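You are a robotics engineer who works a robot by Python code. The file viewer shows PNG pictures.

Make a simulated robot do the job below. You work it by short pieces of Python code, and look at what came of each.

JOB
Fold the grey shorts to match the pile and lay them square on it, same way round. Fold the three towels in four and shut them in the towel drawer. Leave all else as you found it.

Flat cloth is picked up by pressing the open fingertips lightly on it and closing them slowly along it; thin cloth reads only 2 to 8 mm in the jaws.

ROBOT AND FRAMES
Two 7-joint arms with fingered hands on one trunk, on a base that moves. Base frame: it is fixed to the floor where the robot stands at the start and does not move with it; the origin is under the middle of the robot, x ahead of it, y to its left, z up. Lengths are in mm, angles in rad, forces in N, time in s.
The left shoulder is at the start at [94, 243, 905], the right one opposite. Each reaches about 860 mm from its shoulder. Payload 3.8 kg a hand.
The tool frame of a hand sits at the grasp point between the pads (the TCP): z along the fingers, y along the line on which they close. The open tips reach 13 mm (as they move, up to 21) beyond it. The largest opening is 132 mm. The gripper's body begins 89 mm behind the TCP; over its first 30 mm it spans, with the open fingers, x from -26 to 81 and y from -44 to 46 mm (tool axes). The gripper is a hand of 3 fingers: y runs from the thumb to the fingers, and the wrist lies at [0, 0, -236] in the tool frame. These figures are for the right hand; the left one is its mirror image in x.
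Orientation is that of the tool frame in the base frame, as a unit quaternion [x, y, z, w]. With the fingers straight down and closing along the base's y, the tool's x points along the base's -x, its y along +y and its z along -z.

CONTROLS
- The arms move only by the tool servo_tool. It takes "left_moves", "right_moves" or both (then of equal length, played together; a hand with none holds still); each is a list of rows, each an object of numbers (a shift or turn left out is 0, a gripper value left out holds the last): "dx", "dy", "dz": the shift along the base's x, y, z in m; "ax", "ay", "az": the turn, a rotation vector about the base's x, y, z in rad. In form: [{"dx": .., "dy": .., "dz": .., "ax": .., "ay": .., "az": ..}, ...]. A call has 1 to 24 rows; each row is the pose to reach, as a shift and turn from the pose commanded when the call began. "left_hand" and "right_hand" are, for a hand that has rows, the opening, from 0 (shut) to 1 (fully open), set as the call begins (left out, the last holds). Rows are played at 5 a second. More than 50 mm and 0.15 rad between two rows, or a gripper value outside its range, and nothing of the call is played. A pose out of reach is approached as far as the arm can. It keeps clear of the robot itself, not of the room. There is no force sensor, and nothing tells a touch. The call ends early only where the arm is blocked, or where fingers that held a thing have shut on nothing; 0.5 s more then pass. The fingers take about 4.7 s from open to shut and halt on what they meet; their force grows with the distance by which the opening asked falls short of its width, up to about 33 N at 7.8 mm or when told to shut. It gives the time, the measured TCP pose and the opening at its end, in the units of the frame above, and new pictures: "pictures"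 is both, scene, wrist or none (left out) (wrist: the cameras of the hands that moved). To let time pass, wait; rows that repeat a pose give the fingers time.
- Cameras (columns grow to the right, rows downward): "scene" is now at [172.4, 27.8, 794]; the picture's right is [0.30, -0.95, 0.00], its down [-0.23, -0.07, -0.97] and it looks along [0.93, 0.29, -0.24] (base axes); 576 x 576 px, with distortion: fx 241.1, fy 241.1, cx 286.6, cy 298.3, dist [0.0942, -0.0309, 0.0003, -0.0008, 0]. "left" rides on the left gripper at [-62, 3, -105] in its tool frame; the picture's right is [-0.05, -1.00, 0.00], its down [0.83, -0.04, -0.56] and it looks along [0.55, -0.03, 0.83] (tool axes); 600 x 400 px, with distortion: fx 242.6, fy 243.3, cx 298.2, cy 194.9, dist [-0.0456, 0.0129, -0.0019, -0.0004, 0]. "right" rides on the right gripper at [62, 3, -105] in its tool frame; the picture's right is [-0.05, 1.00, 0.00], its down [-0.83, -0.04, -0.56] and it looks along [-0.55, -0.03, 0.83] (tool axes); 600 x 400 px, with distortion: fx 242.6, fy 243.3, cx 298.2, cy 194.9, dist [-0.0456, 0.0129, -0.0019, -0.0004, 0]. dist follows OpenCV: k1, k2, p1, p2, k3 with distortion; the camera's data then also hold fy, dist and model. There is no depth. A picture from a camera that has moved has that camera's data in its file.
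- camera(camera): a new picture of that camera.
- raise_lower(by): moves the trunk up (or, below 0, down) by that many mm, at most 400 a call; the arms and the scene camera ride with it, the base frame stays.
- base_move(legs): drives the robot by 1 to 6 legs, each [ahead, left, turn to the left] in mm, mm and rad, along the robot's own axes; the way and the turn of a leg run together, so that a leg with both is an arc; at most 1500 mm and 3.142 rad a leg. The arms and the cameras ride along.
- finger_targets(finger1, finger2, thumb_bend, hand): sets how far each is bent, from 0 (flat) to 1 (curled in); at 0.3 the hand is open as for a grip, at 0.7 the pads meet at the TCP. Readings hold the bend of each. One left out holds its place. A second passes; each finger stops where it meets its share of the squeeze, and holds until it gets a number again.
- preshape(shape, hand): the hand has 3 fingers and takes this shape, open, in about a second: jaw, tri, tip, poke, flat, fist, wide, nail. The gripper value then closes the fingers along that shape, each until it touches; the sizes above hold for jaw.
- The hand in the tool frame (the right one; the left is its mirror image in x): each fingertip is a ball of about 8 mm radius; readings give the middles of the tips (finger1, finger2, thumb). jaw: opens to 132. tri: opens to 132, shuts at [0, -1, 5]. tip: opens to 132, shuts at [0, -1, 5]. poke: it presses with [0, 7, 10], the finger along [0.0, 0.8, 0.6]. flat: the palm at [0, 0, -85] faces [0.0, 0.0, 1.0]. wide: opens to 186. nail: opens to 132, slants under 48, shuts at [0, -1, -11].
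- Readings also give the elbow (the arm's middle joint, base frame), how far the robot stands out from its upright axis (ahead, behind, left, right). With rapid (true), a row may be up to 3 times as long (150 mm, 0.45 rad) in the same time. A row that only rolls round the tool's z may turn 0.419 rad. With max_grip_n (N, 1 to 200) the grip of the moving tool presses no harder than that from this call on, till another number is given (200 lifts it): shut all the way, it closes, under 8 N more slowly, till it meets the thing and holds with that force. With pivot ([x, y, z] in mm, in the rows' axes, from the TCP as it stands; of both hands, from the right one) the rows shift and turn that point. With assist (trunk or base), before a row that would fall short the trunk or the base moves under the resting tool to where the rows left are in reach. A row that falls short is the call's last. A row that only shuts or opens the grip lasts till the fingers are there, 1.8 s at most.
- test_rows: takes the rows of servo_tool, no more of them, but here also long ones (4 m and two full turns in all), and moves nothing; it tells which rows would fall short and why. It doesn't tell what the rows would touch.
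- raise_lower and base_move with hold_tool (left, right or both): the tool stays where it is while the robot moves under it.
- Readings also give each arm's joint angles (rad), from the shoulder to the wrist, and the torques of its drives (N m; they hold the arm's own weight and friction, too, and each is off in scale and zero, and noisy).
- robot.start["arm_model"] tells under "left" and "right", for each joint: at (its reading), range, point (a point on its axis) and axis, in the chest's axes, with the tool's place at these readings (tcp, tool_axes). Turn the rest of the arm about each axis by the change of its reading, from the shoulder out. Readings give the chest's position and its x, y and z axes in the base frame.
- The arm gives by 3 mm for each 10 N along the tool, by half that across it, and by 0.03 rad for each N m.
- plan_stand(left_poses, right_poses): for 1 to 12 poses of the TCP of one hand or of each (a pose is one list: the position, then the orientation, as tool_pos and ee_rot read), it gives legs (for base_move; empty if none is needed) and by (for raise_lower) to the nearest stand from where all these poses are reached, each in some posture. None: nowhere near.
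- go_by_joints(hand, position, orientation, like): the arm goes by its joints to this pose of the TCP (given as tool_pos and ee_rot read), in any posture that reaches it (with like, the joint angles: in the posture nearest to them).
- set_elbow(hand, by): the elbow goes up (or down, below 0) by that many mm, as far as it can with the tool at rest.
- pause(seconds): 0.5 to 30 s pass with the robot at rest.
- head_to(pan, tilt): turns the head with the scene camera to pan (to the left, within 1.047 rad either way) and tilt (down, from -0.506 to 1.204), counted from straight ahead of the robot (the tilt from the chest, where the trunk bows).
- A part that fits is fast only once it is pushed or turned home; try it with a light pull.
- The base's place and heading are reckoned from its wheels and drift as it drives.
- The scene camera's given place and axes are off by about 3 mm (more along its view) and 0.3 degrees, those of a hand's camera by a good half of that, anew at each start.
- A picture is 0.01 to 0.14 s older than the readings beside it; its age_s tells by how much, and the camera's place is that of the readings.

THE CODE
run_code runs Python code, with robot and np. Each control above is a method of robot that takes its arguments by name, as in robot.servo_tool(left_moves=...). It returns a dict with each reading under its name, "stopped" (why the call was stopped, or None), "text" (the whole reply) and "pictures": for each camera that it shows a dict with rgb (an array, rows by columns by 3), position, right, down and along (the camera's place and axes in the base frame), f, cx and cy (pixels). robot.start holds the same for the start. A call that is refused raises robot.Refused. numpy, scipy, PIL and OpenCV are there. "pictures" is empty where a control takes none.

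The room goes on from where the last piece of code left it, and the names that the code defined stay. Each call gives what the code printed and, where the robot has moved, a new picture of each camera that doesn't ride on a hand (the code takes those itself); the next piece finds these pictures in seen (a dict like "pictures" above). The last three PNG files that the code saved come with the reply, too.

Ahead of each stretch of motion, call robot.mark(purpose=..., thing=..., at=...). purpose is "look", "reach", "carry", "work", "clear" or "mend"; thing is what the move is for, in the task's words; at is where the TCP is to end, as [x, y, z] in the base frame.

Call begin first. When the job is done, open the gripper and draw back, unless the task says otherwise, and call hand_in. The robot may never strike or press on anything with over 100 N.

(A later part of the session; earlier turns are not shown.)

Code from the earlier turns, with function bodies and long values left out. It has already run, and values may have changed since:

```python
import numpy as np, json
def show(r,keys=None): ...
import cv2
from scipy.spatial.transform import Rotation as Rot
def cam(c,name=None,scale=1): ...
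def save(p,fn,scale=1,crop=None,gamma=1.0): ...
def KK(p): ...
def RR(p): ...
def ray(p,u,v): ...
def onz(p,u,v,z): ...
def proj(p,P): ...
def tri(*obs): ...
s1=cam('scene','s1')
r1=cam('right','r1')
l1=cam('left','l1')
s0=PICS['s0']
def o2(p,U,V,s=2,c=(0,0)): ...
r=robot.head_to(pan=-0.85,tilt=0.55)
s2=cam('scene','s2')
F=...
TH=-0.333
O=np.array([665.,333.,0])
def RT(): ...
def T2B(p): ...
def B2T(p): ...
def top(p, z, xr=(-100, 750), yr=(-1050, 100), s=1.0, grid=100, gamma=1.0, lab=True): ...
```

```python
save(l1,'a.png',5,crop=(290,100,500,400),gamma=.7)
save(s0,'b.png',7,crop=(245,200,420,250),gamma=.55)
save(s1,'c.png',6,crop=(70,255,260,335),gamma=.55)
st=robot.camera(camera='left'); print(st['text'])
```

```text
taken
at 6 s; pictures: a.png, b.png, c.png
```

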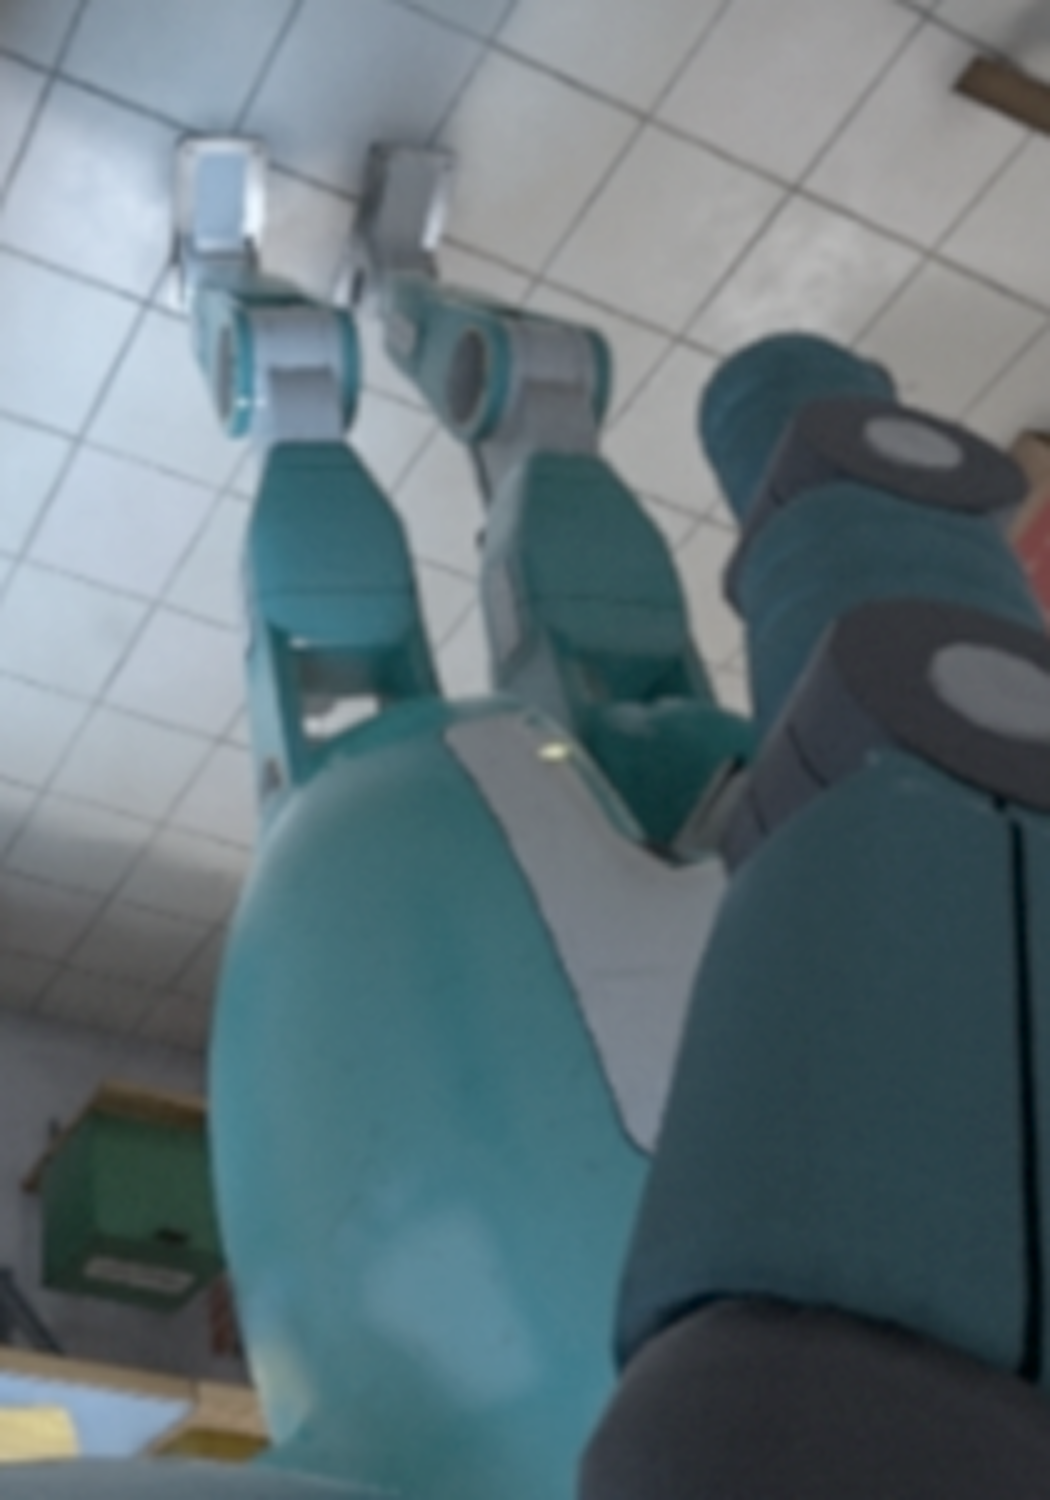

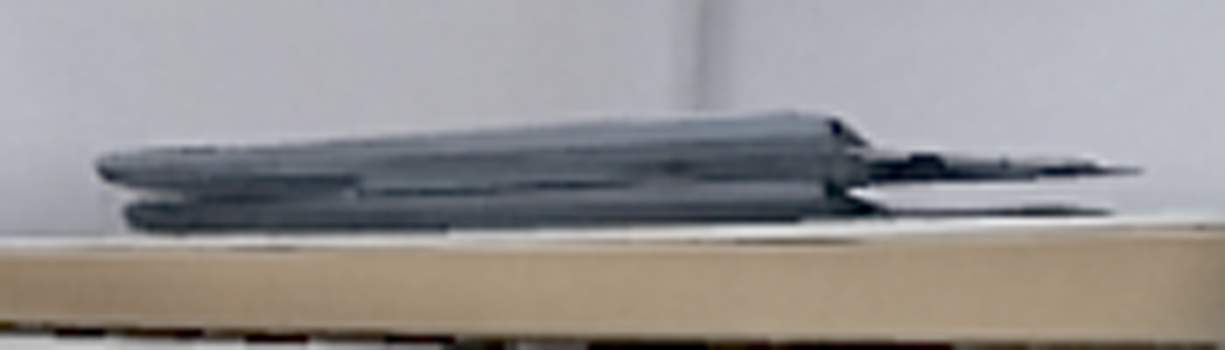

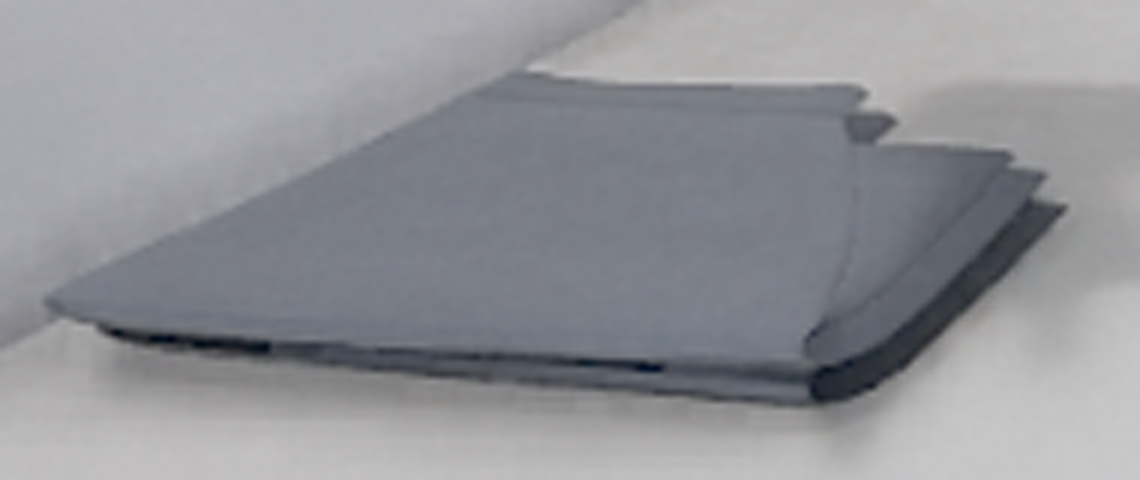

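```python
def sym(p,a,b,s=5,c=(290,100)):
    q=dict(p); 
    _,u,v=o2(p,*a,s,c); d1=ray(p,u,v); _,u,v=o2(p,*b,s,c); d2=ray(p,u,v)*[1,-1,1]
    o1=p['position'];o_2=o1*[1,-1,1]
    A=np.zeros((3,3));bb=np.zeros(3)
    for d,o in((d1,o1),(d2,o_2)):
        M=np.eye(3)-np.outer(d,d);A+=M;bb+=M@o
    return np.linalg.solve(A,bb)
print('toe',sym(l1,(222,138),(412,146)))
print('knee',sym(l1,(300,372),(558,382)))
print('thigh low',sym(l1,(305,445),(562,455)))
print('thigh line',sym(l1,(335,592),(606,598)))
print('thigh top',sym(l1,(345,645),(620,652)))
print('torso bottom',sym(l1,(525,708),(738,760)))
def c1(U,V): return o2(s1,U,V,6,(70,255))
def c0(U,V): return o2(s0,U,V,7,(245,200))
def rt(X,Y): return (r1,*proj(r1,T2B([X,Y,818]))[0])
for n,o in {'top fold L':[c1(45,303),c0(97,166)],'bot fold L':[c1(97,328),c0(122,213)],'top fold R':[c1(808,345),c0(832,125)],
 'top waist R':[c1(866,88),rt(353,-207)],'top waist L':[c1(522,72),rt(362,-18)],'2nd waist R':[c1(897,118),rt(337,-231)],'hem1':[c1(1013,153),rt(279,-305)],'hem2':[c1(1045,172),rt(260,-326)],'hem3':[c1(1067,206),rt(243,-339)]}.items():
    X,e=tri(*o);print(n,B2T(X),e)
save(top(r1,850,xr=(0,450),yr=(-400,50),s=2.5,gamma=.6,grid=50),'a.png')
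save(s0,'b.png',9,crop=(460,205,576,245),gamma=.55)
save(s2,'c.png',4.5,crop=(110,205,375,315),gamma=.55)
```

```text
toe [104.759 102.346   3.236]
knee [ 86.115  98.359 478.729]
thigh low [ 50.171  96.21  523.618]
thigh line [ 16.424  92.15  648.959]
thigh top [  3.799  90.791 687.592]
torso bottom [ 97.866  53.542 853.954]
top fold L [107.994 -12.263 829.125] [array([-0.2,  0. ]), array([0.1, 0. ])]
bot fold L [119.131 -14.358 813.232] [array([-0.5,  0. ]), array([0.3, 0.1])]
top fold R [  97.928 -283.076  829.124] [array([-0.3, -0. ]), array([0.3, 0. ])]
top waist R [ 319.55  -225.722  844.396] [array([-0., -0.]), array([-0., -0.])]
top waist L [327.7   -51.814 844.34 ] [array([-1.3, -0.3]), array([-1.1, -0.3])]
2nd waist R [ 325.416 -236.875  827.436] [array([0.1, 0. ]), array([0.1, 0. ])]
hem1 [ 256.172 -314.051  838.833] [array([0.4, 0.1]), array([0.4, 0.1])]
hem2 [ 240.117 -332.617  836.93 ] [array([0.6, 0.1]), array([0.6, 0.2])]
hem3 [ 238.81  -340.228  822.153] [array([0.2, 0. ]), array([0.2, 0. ])]
at 6 s; pictures: a.png, b.png, c.png
```

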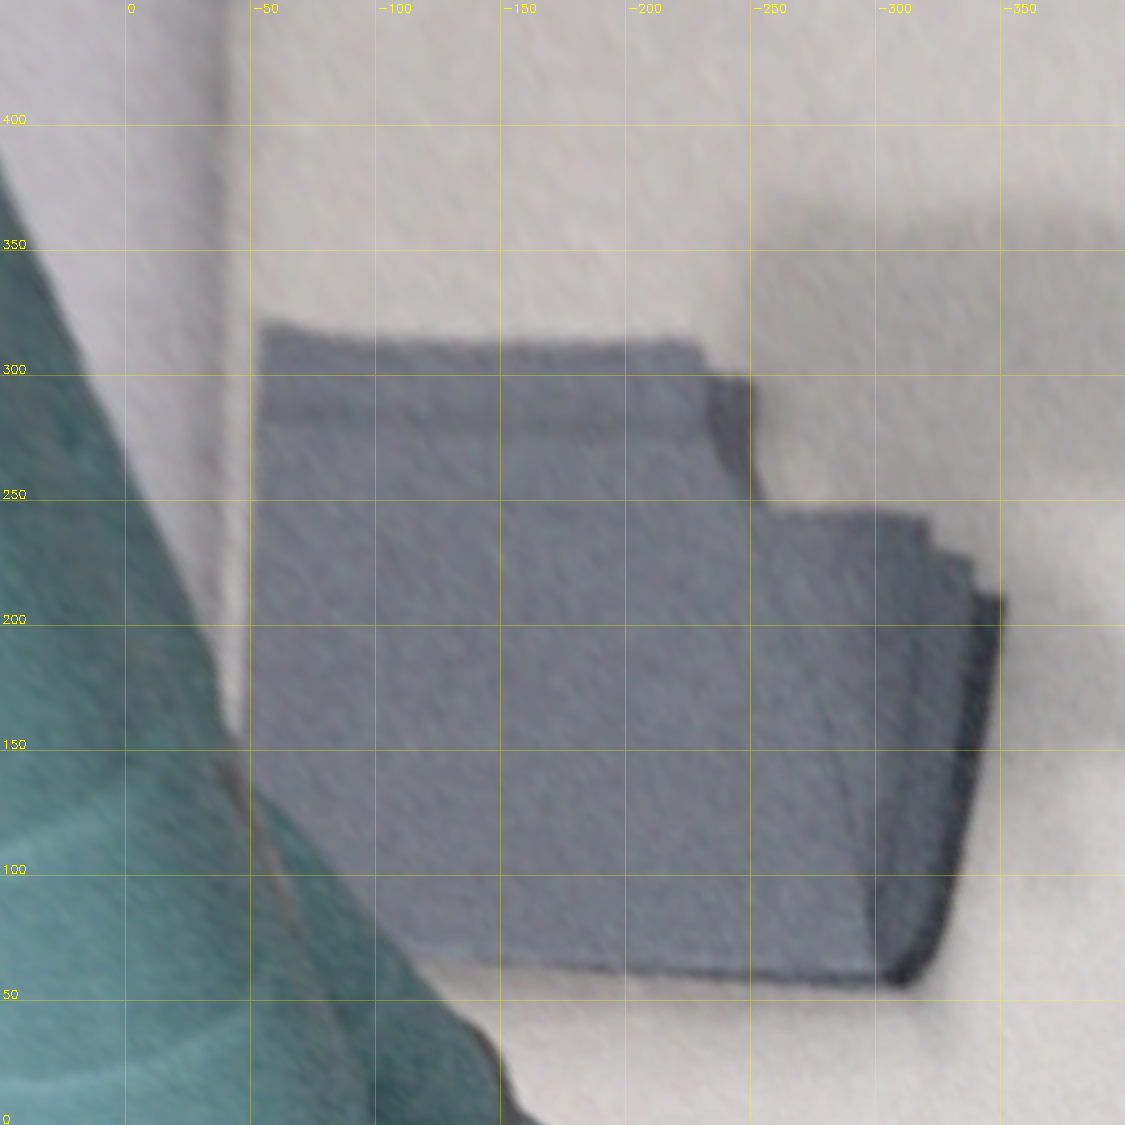

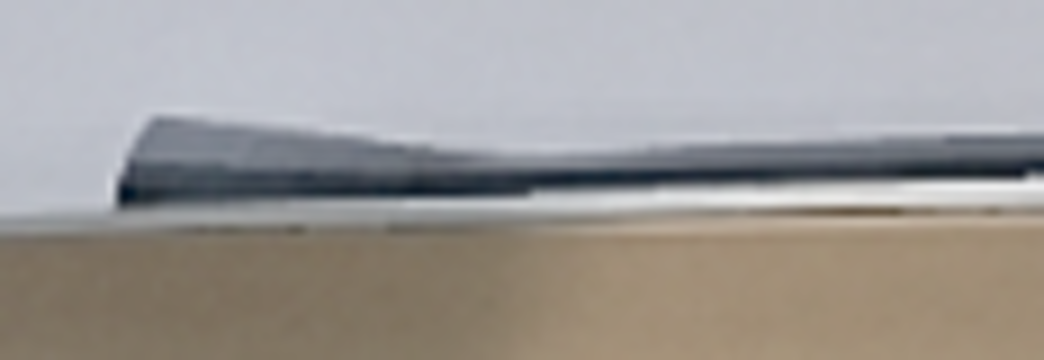

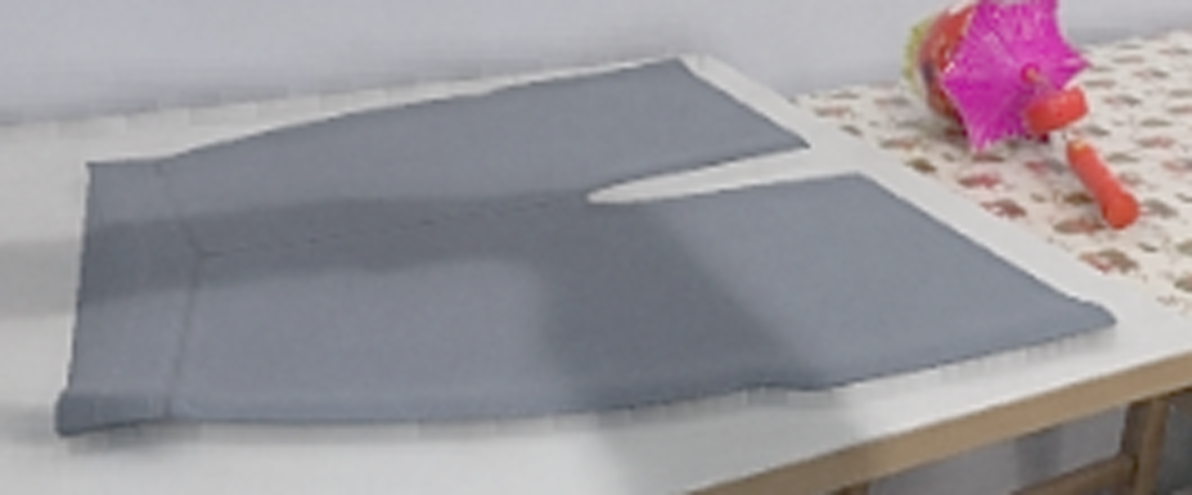

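```python
AM=robot.start['arm_model']
def fk(h,q):
    m=AM[h]; R=np.eye(3); t=np.zeros(3); pts=[];axs=[]
    for i in range(7):
        p=np.array(m['point'][i]); a=np.array(m['axis'][i]); a=a/np.linalg.norm(a)
        pts.append(R@p+t); axs.append(R@a)
        Ri=Rot.from_rotvec(a*(q[i]-m['at'][i])).as_matrix()
        t=R@(p-Ri@p)+t; R=R@Ri
    return R@np.array(m['tcp'])+t, R@np.array(m['tool_axes']).T, np.array(pts), np.array(axs)
ST=r
def chest(st): return np.array(st['chest position']),np.array(st['chest axes']).T
print([k for k in r.keys()])
for h in('left','right'):
    c,Rc=chest(r); p,R,pts,axs=fk(h,r[h+'_joint angles']); print(c+Rc@p,r[h+'_tool_pos'],Rot.from_matrix(Rc@R).as_quat(),(c+pts@Rc.T))
    P=np.array(AM[h]['point']); print([round(np.linalg.norm(P[i+1]-P[i])) for i in range(6)])
# max wrist reach
for q4 in (0.035,0.2,0.4,0.6,0.8):
    q=np.array(AM['left']['at']);q[3]=q4;pts=fk('left',q)[2];print(q4,np.linalg.norm(pts[5]-pts[1]))
def Rt(yaw=0,pitch=0,roll=0):
    # tool orientation in table frame: default z down, y (fingers) = +X'; pitch>0 points the fingers forward (+X'); roll>0 points them to the left; yaw about Z last
    R0=np.array([[0,1,0],[1,0,0],[0,0,-1.]])
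    return Rot.from_euler('z',yaw).as_matrix()@Rot.from_euler('y',-pitch).as_matrix()@Rot.from_euler('x',roll).as_matrix()@R0
def poseB(p,R): return list(T2B(p))+list(Rot.from_matrix(RT()@R).as_quat())
for d in (0,90,150):
  for pit in (0,.17):
    a=robot.plan_stand(left_poses=[poseB([515-d,-475,815],Rt(0,pit))],right_poses=[poseB([615-d,-865,815],Rt(0,pit))])
    print(d,pit,a['text'])
```

```text
['stopped', 'text', 't', 'left_tool_pos', 'left_ee_rot', 'left_grip_width', 'left_shape', 'left_bend', 'left_fingertips', 'left_joint angles', 'left_joint torques', 'left_elbow', 'right_tool_pos', 'right_ee_rot', 'right_grip_width', 'right_shape', 'right_bend', 'right_fingertips', 'right_joint angles', 'right_joint torques', 'right_elbow', 'trunk travel left (down, up)', 'robot x, y, heading', 'stands out', 'chest position', 'chest axes', 'head pan, tilt', 'cut short', 'pictures']
[ 449.298  307.675 1165.787] [449.8, 307.5, 1166.1] [-0.002  1.     0.001 -0.002] [[   4.022  173.9   1179.042]
 [  -7.855  241.62  1184.716]
 [  38.695  298.626 1247.609]
 [ 171.926  415.675 1390.2  ]
 [ 267.803  394.426 1407.265]
 [ 450.31   307.104 1402.101]
 [ 450.062  307.229 1347.143]]
[69, 97, 228, 100, 202, 55]
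[ 356.593  -92.971 1157.891] [356.8, -92.6, 1158.1] [-0.002  1.    -0.002 -0.002] [[   4.022 -173.9   1179.042]
 [  26.954 -235.507 1200.072]
 [ 108.365 -282.415 1222.841]
 [ 309.099 -367.326 1288.336]
 [ 343.    -283.024 1329.473]
 [ 357.51   -91.776 1394.245]
 [ 357.344  -92.084 1339.286]]
[69, 97, 228, 100, 202, 55]
0.035 620.9674527820662
0.2 622.839627180373
0.4 619.4387104100715
0.6 609.8585786803618
0.8 594.1954361483678
0 0 legs: [[375.0, -300.0, 0.0], [0.0, 0.0, -0.262]]
by: -100.0
0 0.17 legs: [[375.0, -300.0, 0.0], [0.0, 0.0, -0.262]]
by: -100.0
90 0 legs: [[375.0, -300.0, 0.0], [0.0, 0.0, -0.262]]
by: -100.0
90 0.17 legs: [[375.0, -225.0, 0.0], [0.0, 0.0, -0.262]]
by: -100.0
150 0 legs: [[375.0, -225.0, 0.0]]
by: -100.0
150 0.17 legs: [[300.0, -300.0, 0.0]]
by: -100.0
at 6 s; pictures: scene
```

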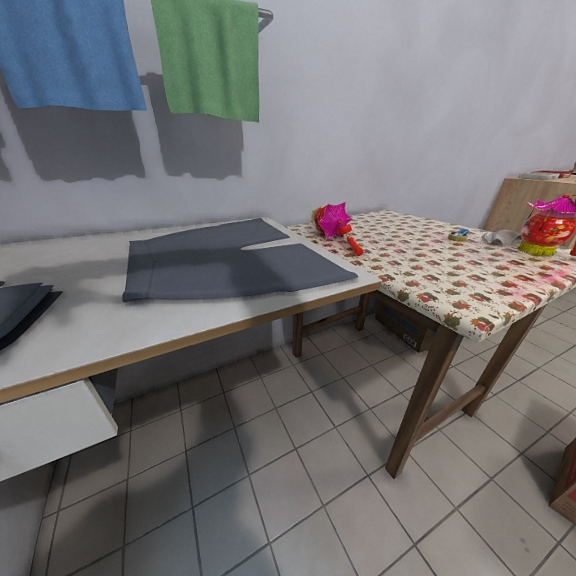

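```python
S={'st':r}
def upd(r):
    S['st']=r
    if r.get('stopped'): print('STOPPED:',r['stopped'])
    if r.get('cut short'): print('CUT:',r['cut short'])
    return r
def baseT():
    x,y,h=S['st']['robot x, y, heading']; p=B2T([x,y,0]); return np.array([p[0],p[1],h-TH])
def leg_to(X,Y,H):
    x,y,h=S['st']['robot x, y, heading']; g=T2B([X,Y,0]); dth=H+TH-h
    d=Rot.from_euler('z',-h).as_matrix()[:2,:2]@(g[:2]-[x,y])
    if abs(dth)>1e-4:
        V=np.array([[np.sin(dth),-(1-np.cos(dth))],[1-np.cos(dth),np.sin(dth)]])/dth; d=np.linalg.solve(V,d)
    return [float(d[0]),float(d[1]),float(dth)]
def state():
    st=S['st']; print('t',st['t'],'base',baseT(),'chest',B2T(st['chest position']),'bow %.2f'%np.arcsin(-st['chest axes'][0][2]),'out',st['stands out'])
    for h in('left','right'):
        R=RT().T@Rot.from_quat(st[h+'_ee_rot']).as_matrix()
        print(' ',h,B2T(st[h+'_tool_pos']).round(1),'z',R[:,2].round(2),'y',R[:,1].round(2),'w',st[h+'_grip_width'],'elb',B2T(st[h+'_elbow']).round(),'q',np.round(st[h+'_joint angles'],2))
def mark(purpose,thing,p): robot.mark(purpose=purpose,thing=thing,at=[float(v) for v in T2B(p)])
mark('reach','grey shorts',[130,-830,815])
L=leg_to(-215,-670,0.2); print(L)
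upd(robot.base_move(legs=[L])); state()
upd(robot.head_to(pan=-0.12,tilt=0.72))
s3=cam('scene','s3'); r3=cam('right','r3'); l3=cam('left','l3')
save(s3,'a.png',2); save(r3,'b.png',2,gamma=.7); save(l3,'c.png',2,gamma=.7)
```

```text
[256.06186647710797, -214.5135011153461, -0.136]
t 8.9 base [-215.258 -675.682    0.199] chest [-231.273 -677.411 1181.9  ] bow 0.13 out [540.0, 280.0, 490.0, 440.0]
  left [ 165.1 -285.3 1166.3] z [-0.  0. -1.] y [-0.2   0.98  0.  ] w 131.9 elb [-130. -233. 1391.] q [-0.66  2.56  0.95  1.4   2.3  -1.55  2.02]
  right [ 151.9 -695.6 1157.5] z [-0.   -0.01 -1.  ] y [-0.2   0.98 -0.  ] w 131.9 elb [ 158. -973. 1289.] q [ 1.8   0.9  -0.92  1.9   1.96 -1.9  -0.08]
at 10 s; pictures: scene, a.png, b.png, c.png
```

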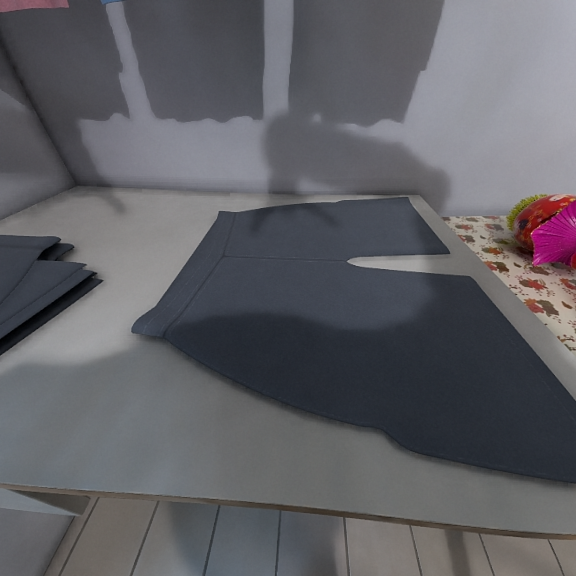

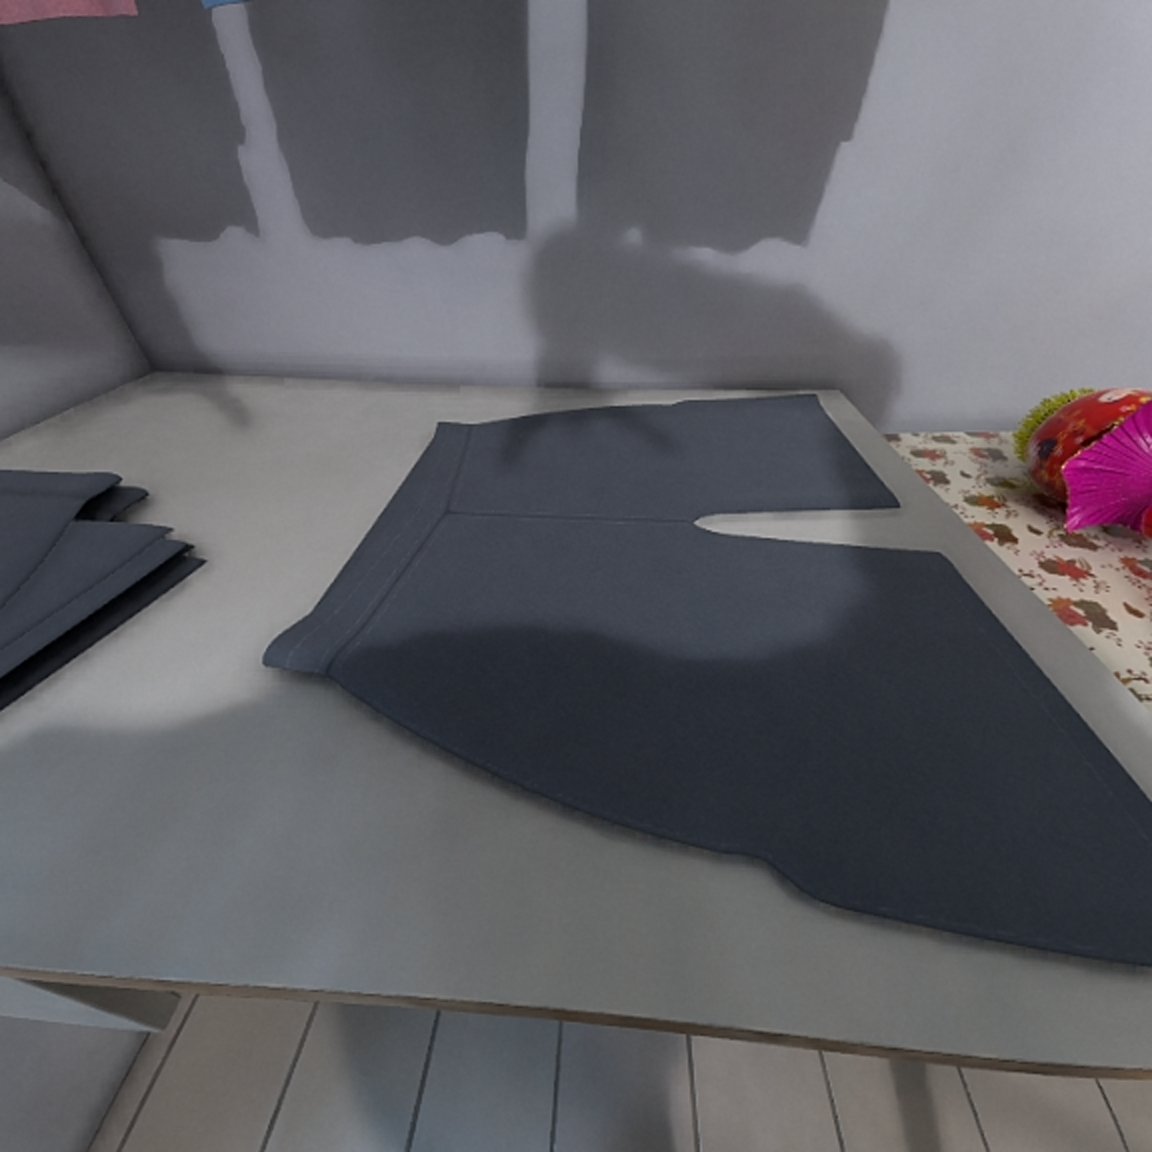

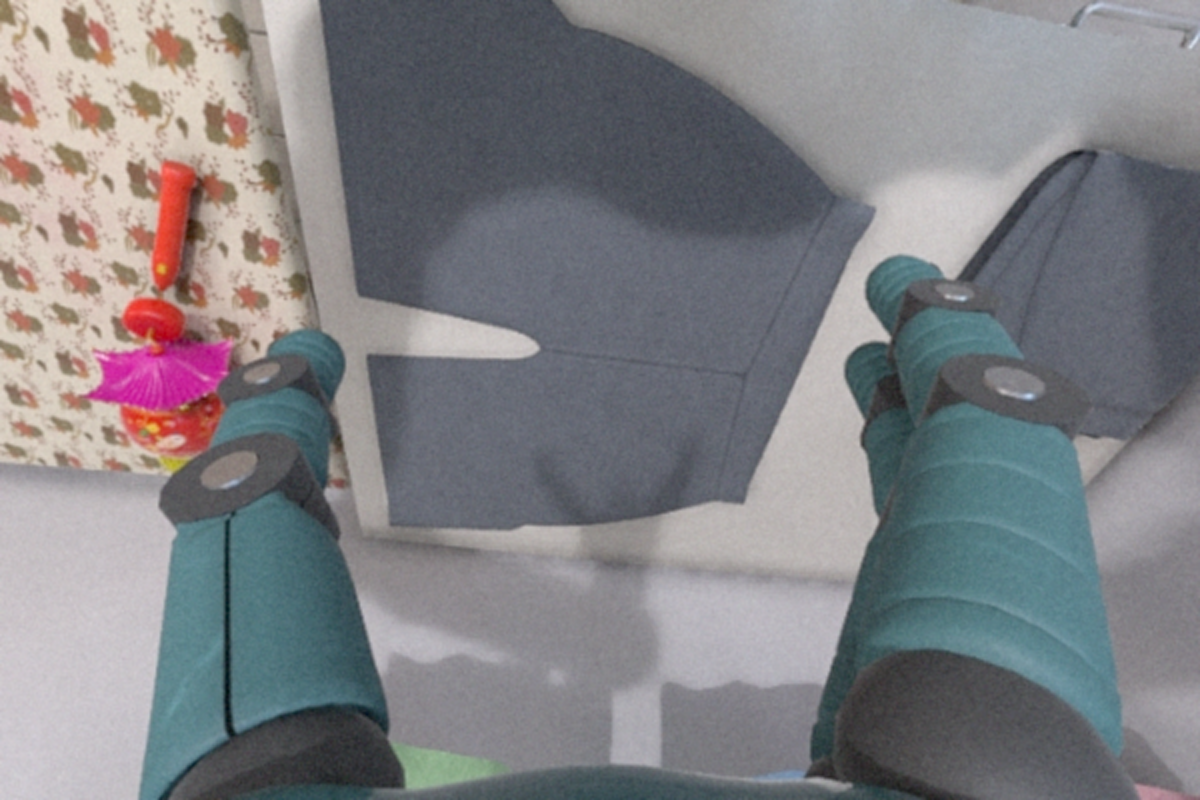

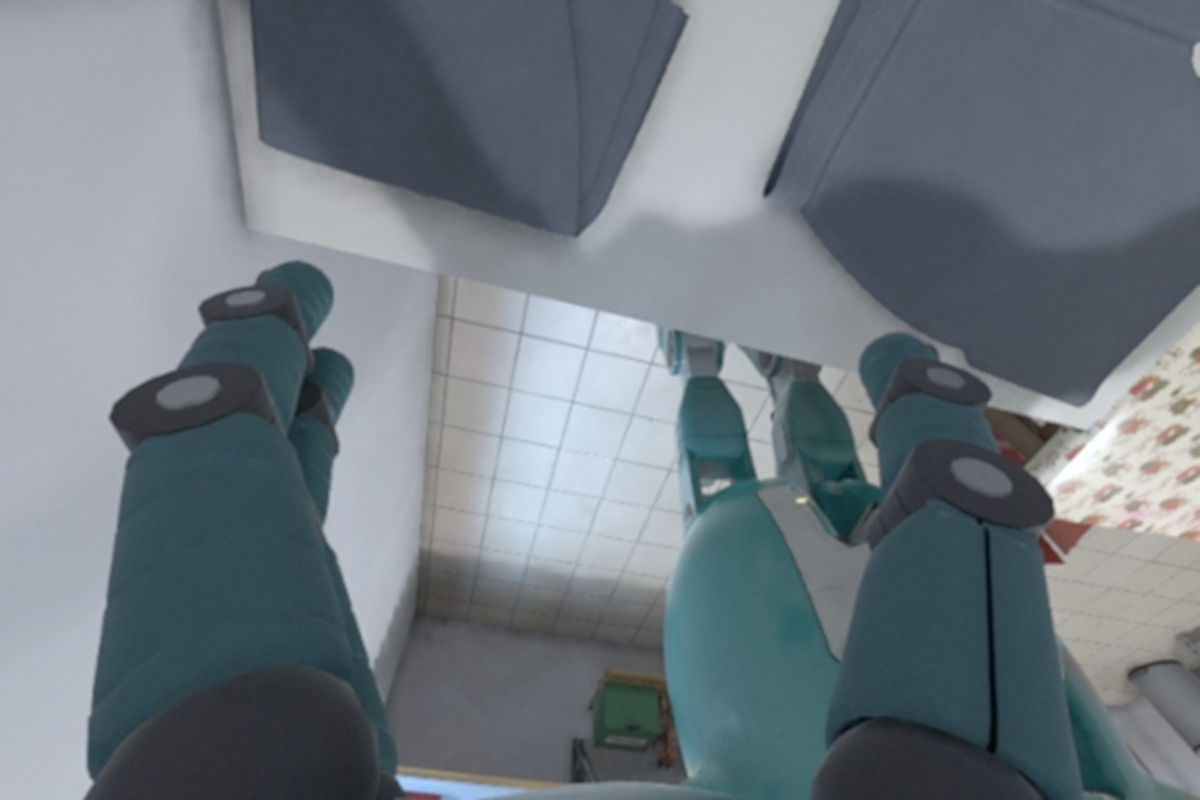

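```python
F={
'crotch':[o2(s3,692,523),o2(r3,541,348),o2(l3,1191,58)],
'waist seam mid':[o2(s3,447,513),o2(r3,745,374)],
'waist far':[o2(s3,438,422),o2(r3,745,502)],
'waist near':[o2(s3,263,662),o2(r3,875,207),o2(l3,764,194)],
'waist seam near':[o2(s3,327,675),o2(r3,835,195),o2(l3,802,210)],
'hem far':[o2(s3,816,394),o2(r3,391,525)],
'hem far in':[o2(s3,901,507),o2(r3,368,354)],
'hem near in':[o2(s3,941,552),o2(r3,358,295)],
'table BR':[o2(s3,838,390),o2(r3,361,537)],
'pile fold R':[o2(l3,577,237),o2(r3,1090,151)],
'pile hem1':[o2(s3,174,528),o2(l3,672,1)],
'pile hem2':[o2(s3,192,546),o2(l3,689,15)],
}
for k,v in F.items():
    X,e=tri(*v);print(k,B2T(X).round(1),e)
for z in(805,810,815):
    print(z,'edge s3',[B2T(onz(*o2(s3,*uv),z))[:2].round(1) for uv in[(0,968),(576,1014),(1151,1069)]],'l3',[B2T(onz(*o2(l3,*uv),z))[:2].round(1) for uv in[(247,229),(600,311),(1090,430)]],'r3',[B2T(onz(*o2(r3,*uv),z))[:2].round(1) for uv in[(960,0),(1199,48)]])
save(top(r3,815,gamma=.7),'a.png');save(top(l3,815,gamma=.7),'b.png');save(top(s3,815,gamma=.7),'c.png')
```

```text
crotch [ 348.5 -726.2  809.5] [array([1., 1.]), array([0.4, 2.8]), array([-3.5,  2.9])]
waist seam mid [ 334.4 -507.5  820.4] [array([0.2, 0.1]), array([0.2, 0. ])]
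waist far [ 514.9 -449.9  827.4] [array([0.1, 0. ]), array([0.1, 0. ])]
waist near [ 161.4 -438.6  810. ] [array([0.4, 3. ]), array([-1.5,  5.8]), array([-1.5,  4.1])]
waist seam near [ 157.2 -479.2  807.3] [array([0.4, 2.1]), array([-1.7,  5.3]), array([-2. ,  3.9])]
hem far [ 629.3 -902.7  827.9] [array([0.3, 0. ]), array([0.2, 0.1])]
hem far in [ 372.3 -906.1  818.7] [array([1.5, 0.3]), array([1. , 0.5])]
hem near in [ 306.5 -909.   817.8] [array([2. , 0.4]), array([1.2, 0.7])]
table BR [ 677.3 -950.3  816.5] [array([1.4, 0.2]), array([1.1, 0.4])]
pile fold R [  83.  -281.3  814.1] [array([-1.5,  2.9]), array([-3.9,  3.3])]
pile hem1 [ 278.5 -310.8  828.7] [array([-0.9,  0.4]), array([ 0.7, -0.6])]
pile hem2 [ 273.  -325.3  818.1] [array([ 0.9, -0.5]), array([-0.8,  0.7])]
805 edge s3 [array([  11.7, -417.8]), array([  11.6, -644.1]), array([  12.5, -846.8])] l3 [array([16.3, 28.8]), array([  17.5, -323.7]), array([  17.4, -966.8])] r3 [array([  -0.2, -440.9]), array([  -0.8, -236.9])]
810 edge s3 [array([  10.9, -422.5]), array([  10.8, -644.1]), array([  11.6, -842.7])] l3 [array([18.5, 25.6]), array([  19.7, -323.2]), array([  19.7, -959.3])] r3 [array([   0.8, -443.7]), array([   0.2, -242. ])]
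815 edge s3 [array([  10.1, -427.2]), array([   9.9, -644.2]), array([  10.8, -838.6])] l3 [array([20.8, 22.4]), array([  21.9, -322.6]), array([  21.9, -951.8])] r3 [array([   1.8, -446.6]), array([   1.1, -247.1])]
at 10 s; pictures: a.png, b.png, c.png
```

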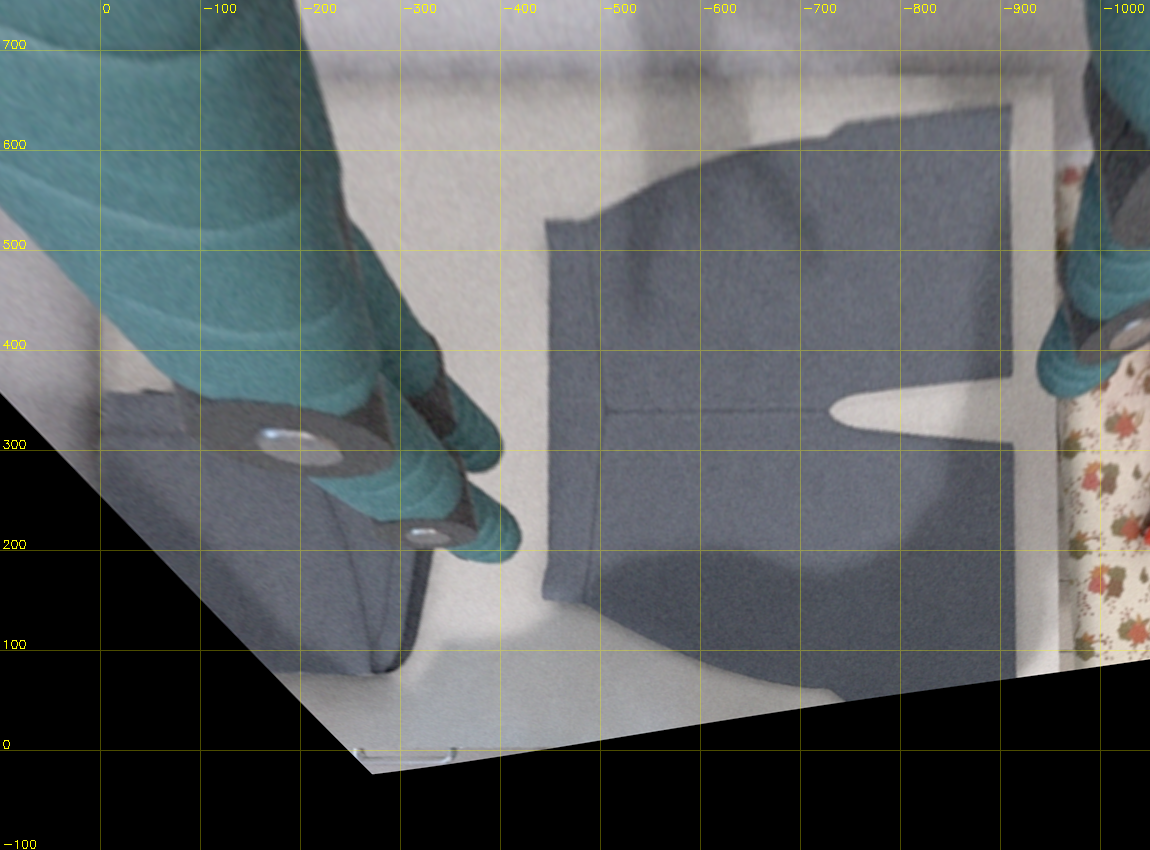

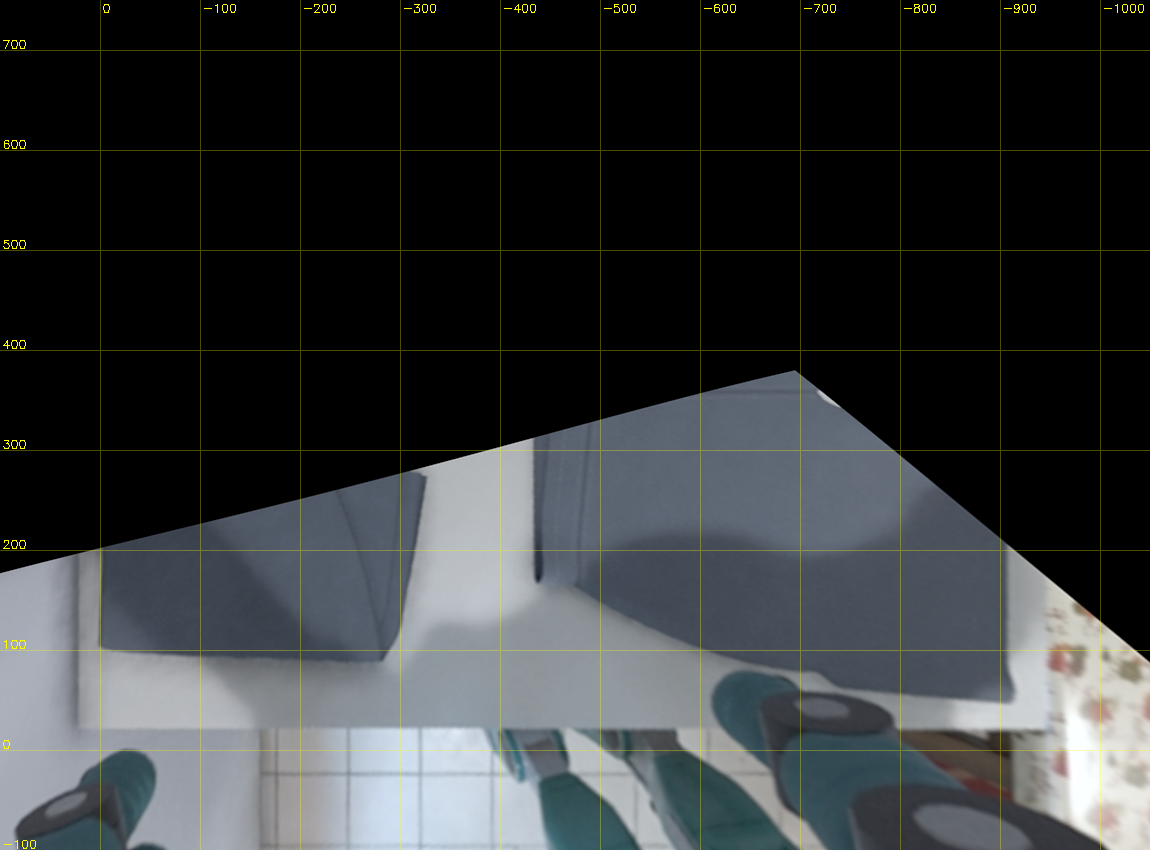

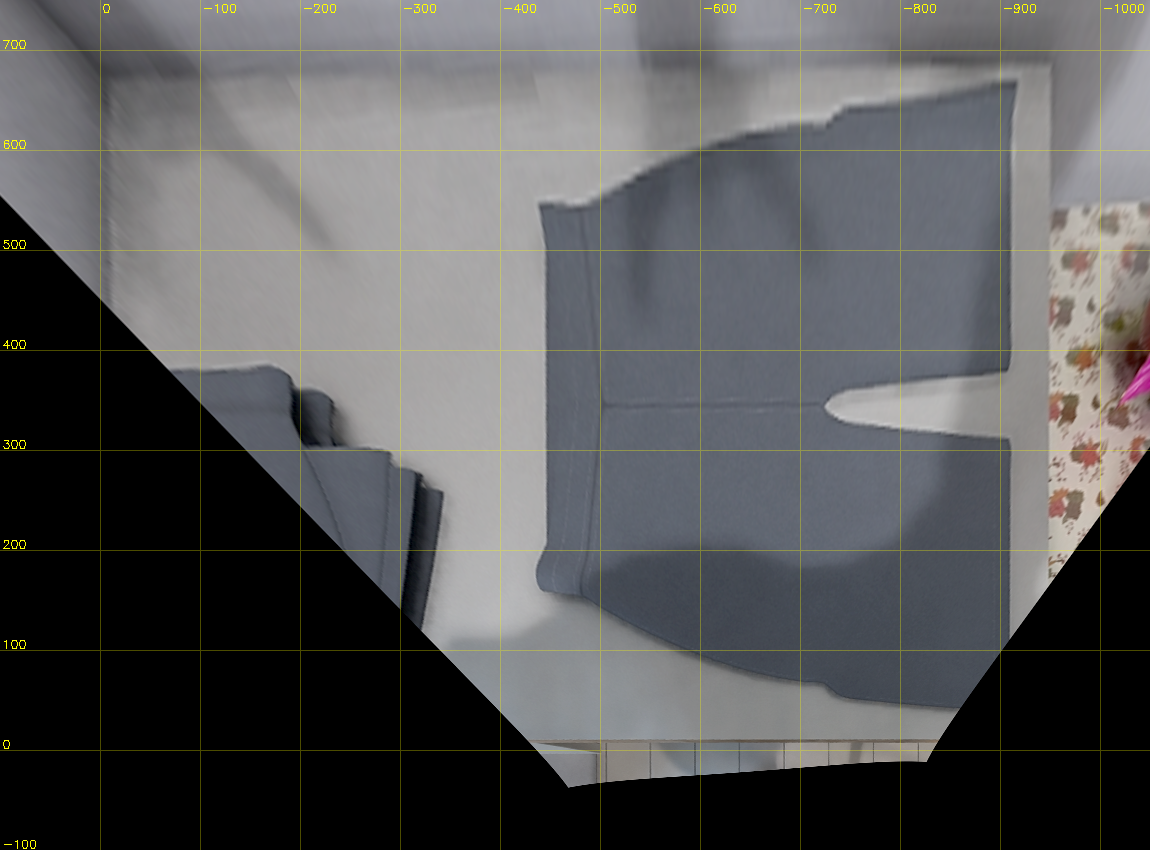

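```python
from scipy.interpolate import PchipInterpolator
from scipy.spatial.transform import Slerp
CMD={}
def meas(h):
    st=S['st']; return B2T(st[h+'_tool_pos']), RT().T@Rot.from_quat(st[h+'_ee_rot']).as_matrix()
def sync(hs=('left','right')):
    for h in hs: CMD[h]=meas(h)
def plan(L=None,R=None,v=45,w=0.13,n=None,ease=True):
    # L,R: equally long lists of (pos, rot or None) in the table frame
    W={h:w_ for h,w_ in(('left',L),('right',R)) if w_}
    m=len(next(iter(W.values())));P={};Q={}
    for h,ws in W.items():
        P[h]=[CMD[h][0]];Q[h]=[CMD[h][1]]
        for p,q in ws: P[h].append(P[h][-1] if p is None else np.array(p,float));Q[h].append(Q[h][-1] if q is None else q)
    d=[max(max(np.linalg.norm(P[h][i+1]-P[h][i])/v,Rot.from_matrix(Q[h][i+1]@Q[h][i].T).magnitude()/w,1e-3) for h in W) for i in range(m)]
    s=np.r_[0,np.cumsum(d)]
    N=n or max(1,int(np.ceil(s[-1]+(1 if ease and s[-1]>2 else 0))))
    while True:
        wt=np.ones(N)
        if ease and N>3: wt[0]=.55;wt[-1]=.45
        t=np.minimum(np.cumsum(wt)/wt.sum()*s[-1],s[-1])
        out={};ok=True
        for h in W:
            pp=PchipInterpolator(s,np.array(P[h]))(t); qq=Slerp(s,Rot.from_matrix(np.array(Q[h])))(t).as_matrix()
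            out[h]=list(zip(pp,qq)); a=[CMD[h]]+out[h]
            for i in range(N):
                if np.linalg.norm(a[i+1][0]-a[i][0])>49.5 or Rot.from_matrix(a[i+1][1]@a[i][1].T).magnitude()>.148: ok=False
        if ok: return out
        N+=1
def rows(h,seq,ref=None):
    p0,R0=ref or CMD[h];o=[]
    for p,R in seq:
        d=RT()@(p-p0)/1000; a=RT()@Rot.from_matrix(R@R0.T).as_rotvec()
        o.append(dict(dx=float(d[0]),dy=float(d[1]),dz=float(d[2]),ax=float(a[0]),ay=float(a[1]),az=float(a[2])))
    return o
def test(pl):
    N=len(next(iter(pl.values()))); idx=np.unique(np.round(np.linspace(0,N-1,min(N,24))).astype(int))
    r=robot.test_rows(**{h+'_moves':rows(h,[s[i] for i in idx]) for h,s in pl.items()}); print(N,'rows:',r['text']); return r
def play(pl,lh=None,rh=None,**kw):
    N=len(next(iter(pl.values()))); k=int(np.ceil(N/24)); cuts=np.round(np.linspace(0,N,k+1)).astype(int)
    for a,b in zip(cuts[:-1],cuts[1:]):
        args={h+'_moves':rows(h,s[a:b]) for h,s in pl.items()}
        if a==0:
            if lh is not None: args['left_hand']=lh
            if rh is not None: args['right_hand']=rh
        r=upd(robot.servo_tool(**args,**kw))
        for h,s in pl.items(): CMD[h]=s[b-1]
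        if r.get('stopped') or r.get('cut short'):
            print(r['text'][:400]); sync(list(pl)); return False
    return True
def go(L=None,R=None,lh=None,rh=None,v=45,w=.13,n=None,ease=True,**kw):
    return play(plan(L,R,v,w,n,ease),lh,rh,**kw)
def tips(h):
    p,R=meas(h); return p+np.array(S['st'][h+'_fingertips'])@R.T
def force(h,st=None):
    st=st or S['st']; c,Rc=chest(st); p,R,pts,axs=fk(h,st[h+'_joint angles'])
    J=np.cross(axs,p-pts)/1000@Rc.T@RT()
    return J,np.array(st[h+'_joint torques'])
mark('reach','grey shorts',[150,-850,830])
upd(robot.raise_lower(by=-120)); sync(); state()
pl=plan(L=[([240,-500,880],Rt())],R=[([190,-845,880],Rt())]); test(pl)
pl=plan(L=[([240,-500,880],Rt()),([140,-500,830],None),([420,-470,830],None)],R=[([190,-845,880],Rt()),([90,-845,830],None),([530,-870,830],None)]); test(pl)
```

```text
t 12.4 base [-215.894 -675.372    0.199] chest [-174.113 -664.624 1057.5  ] bow 0.49 out [540.0, 280.0, 520.0, 430.0]
  left [ 162.9 -284.3 1048.1] z [-0.  0. -1.] y [-0.2   0.98  0.  ] w 131.9 elb [-123. -200. 1269.] q [ 0.13  2.41  0.61  1.69  2.32 -1.56  2.13]
  right [ 149.9 -694.3 1039.6] z [ 0.   -0.01 -1.  ] y [-0.2   0.98 -0.01] w 131.9 elb [ 227. -947. 1137.] q [ 2.1   0.94 -0.74  2.07  2.06 -2.01  0.2 ]
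15 rows: left hand would fall short: row 10, 11, 12, 13, 14, 15 (row 10: joint 2 at its end (1 is at the shoulder); short by 20.0 mm and 0.122 rad; another posture of the arm reaches the last pose; with assist the robot looks for a place from which the rows are in reach)
left fingertips at the last pose, as now bent (base frame): [[795.0, -254.0, 874.0], [803.0, -231.0, 874.0], [658.0, -194.0, 874.0]]
right fingertips at the last pose, as now bent (base frame): [[642.0, -541.0, 874.0], [635.0, -564.0, 874.0], [498.0, -504.0, 874.0]]
56 rows: left hand would fall short: row 5, 6, 7, 8, 9, 10, 11, 12, 13, 14, 15, 16, 17, 18, 19, 20, 21, 22, 23, 24 (row 5: joint 2 at its end (1 is at the shoulder); short by 8.0 mm and 0.035 rad; another posture of the arm reaches the last pose; with assist the robot looks for a place from which the rows are in reach)
right hand would fall short: row 14, 15, 16, 17, 18 (row 14: joint 4 at its end (1 is at the shoulder); short by 14.0 mm and 0.0 rad; another posture of the arm reaches the last pose; with assist the robot looks for a place from which the rows are in reach)
left fingertips at the last pose, as now bent (base frame): [[975.0, -285.0, 824.0], [983.0, -262.0, 824.0], [838.0, -225.0, 824.0]]
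right fingertips at the last pose, as now bent (base frame): [[956.0, -676.0, 824.0], [948.0, -699.0, 824.0], [811.0, -639.0, 824.0]]
at 12 s; pictures: scene
```

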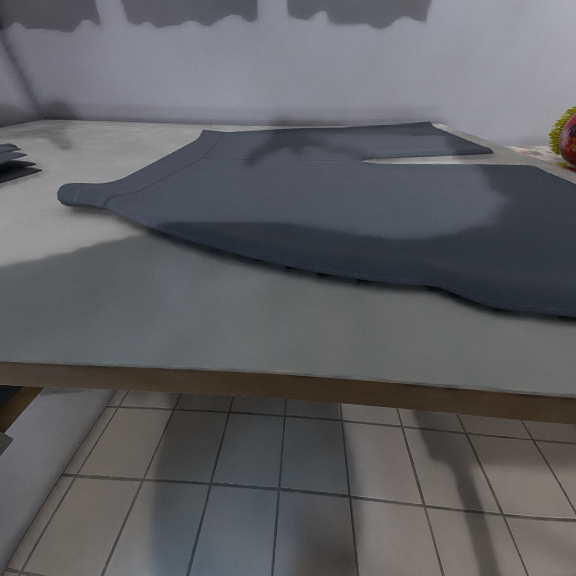

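```python
from scipy.optimize import least_squares
RNG={h:np.array(AM[h]['range']) for h in AM}
def chestT(st=None):
    c,Rc=chest(st or S['st']); return B2T(c),RT().T@Rc
def chest_at(X,Y,H,z):
    zz=[921,1057.5,1181.8];x=np.interp(z,zz,[70,42.5,-16.5]);b=np.polyval(np.polyfit(zz,[.652,.49,.133],2),z)
    Rz=Rot.from_euler('z',H).as_matrix(); return np.array([X,Y,z])+Rz@[x,0,0], Rz@Rot.from_euler('y',b).as_matrix()
def ik(h,p,R,q0,ch=None,wc=0.0,wq=0.02,it=60):
    c,Rc=ch or chestT(); pc=Rc.T@(np.array(p,float)-c); Rg=Rc.T@R
    lo,hi=RNG[h].T; q=np.clip(np.array(q0,float),lo+1e-3,hi-1e-3)
    for k in range(it):
        P,Rr,pts,axs=fk(h,q); e=np.r_[(pc-P)/300,Rot.from_matrix(Rg@Rr.T).as_rotvec()]
        J=np.vstack([np.cross(axs,P-pts).T/300,axs.T])
        Jp=J.T@np.linalg.inv(J@J.T+1e-3*np.eye(6)); m=np.minimum(q-lo,hi-q)
        g=np.where(q-lo<hi-q,1,-1)*np.maximum(0,.5-m)*(0.5 if k<it-8 else 0)
        dq=Jp@e+(np.eye(7)-np.linalg.pinv(J)@J)@g
        dq*=min(1,.3/max(abs(dq).max(),1e-9)); q=np.clip(q+dq,lo,hi)
        if abs(dq).max()<2e-4: break
    P,Rr,pts,axs=fk(h,q)
    return q,np.linalg.norm(pc-P)+300*Rot.from_matrix(Rg@Rr.T).magnitude(),c+pts@Rc.T,np.minimum(q-lo,hi-q).min()
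def postures(h,p,R,ch=None,n=30):
    rs=np.random.RandomState(0);lo,hi=RNG[h].T;out=[]
    for i in range(n):
        q,e,pts,m=ik(h,p,R,lo+(hi-lo)*rs.rand(7),ch,it=80)
        if e<2 and all(abs(q-o[0]).max()>.5 for o in out): out.append((q,e,pts,m))
    for q,e,pts,m in sorted(out,key=lambda o:-o[3]): print(h,q.round(2),'margin %.2f'%m,'elb',pts[3].round())
    return out
postures('left',[240,-500,880],Rt());postures('right',[190,-845,880],Rt())
s4=cam('scene','s4');print(B2T(s4['position']))
```

```text
left [ 2.13  0.98 -1.4   1.84 -1.38  1.51 -2.01] margin 0.50 elb [  86. -244. 1129.]
left [ 2.13  0.98 -1.4   1.84  1.76 -1.51  1.13] margin 0.50 elb [  86. -244. 1129.]
right [-0.57  2.2   1.18  2.26  1.89 -1.32  1.3 ] margin 0.25 elb [   86. -1118.  1182.]
right [ 1.7   1.61 -0.98  2.39 -1.35  1.56 -1.72] margin 0.12 elb [  118. -1135.  1113.]
right [ 1.69  1.61 -0.97  2.39  1.79 -1.56  1.42] margin 0.12 elb [  118. -1135.  1112.]
right [ 2.48  1.64 -1.88  2.4  -1.33  1.33 -1.77] margin 0.11 elb [  103. -1124.  1181.]
[ -43.581 -649.209  892.4  ]
at 12 s; pictures: none, as the robot has not moved
```

```python
def jpath(h,q1,ch=None,n=11):
    c,Rc=ch or chestT(); q0=np.array(S['st'][h+'_joint angles'])
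    for t in np.linspace(0,1,n):
        P,R,pts,_=fk(h,q0+(q1-q0)*t); print('%.1f'%t,'tcp',(c+Rc@P).round(),'z',(Rc@R)[:,2].round(2),'elb',(c+Rc@pts[3]).round(),'wr',(c+Rc@pts[5]).round())
qL=ik('left',[240,-500,890],Rt(),[2.13,.98,-1.4,1.84,1.76,-1.51,1.13])[0];print(qL)
jpath('left',qL)
```

```text
[ 2.163  0.985 -1.417  1.835  1.787 -1.508  1.12 ]
0.0 tcp [ 163. -284. 1048.] z [ 0.  0. -1.] elb [-123. -200. 1268.] wr [ 163. -285. 1285.]
0.1 tcp [ 150. -233. 1048.] z [ 0.07 -0.05 -1.  ] elb [-160. -170. 1245.] wr [ 132. -221. 1283.]
0.2 tcp [ 142. -201. 1029.] z [ 0.12 -0.12 -0.98] elb [-181. -143. 1210.] wr [ 112. -172. 1262.]
0.3 tcp [ 144. -192.  998.] z [ 0.15 -0.21 -0.97] elb [-184. -122. 1169.] wr [ 109. -142. 1227.]
0.4 tcp [ 158. -205.  964.] z [ 0.15 -0.29 -0.94] elb [-168. -109. 1128.] wr [ 124. -136. 1187.]
0.5 tcp [ 180. -240.  933.] z [ 0.11 -0.36 -0.93] elb [-136. -105. 1094.] wr [ 153. -155. 1152.]
0.6 tcp [ 203. -292.  911.] z [ 0.06 -0.39 -0.92] elb [ -92. -112. 1072.] wr [ 189. -199. 1128.]
0.7 tcp [ 222. -351.  897.] z [ 0.   -0.38 -0.93] elb [ -41. -130. 1066.] wr [ 222. -262. 1116.]
0.8 tcp [ 234. -411.  891.] z [-0.04 -0.3  -0.95] elb [   9. -159. 1075.] wr [ 244. -340. 1116.]
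0.9 tcp [ 238. -463.  889.] z [-0.05 -0.17 -0.98] elb [  53. -198. 1101.] wr [ 250. -422. 1121.]
1.0 tcp [ 240. -500.  890.] z [ 0.  0. -1.] elb [  85. -245. 1139.] wr [ 240. -500. 1126.]
at 12 s; pictures: none, as the robot has not moved
```

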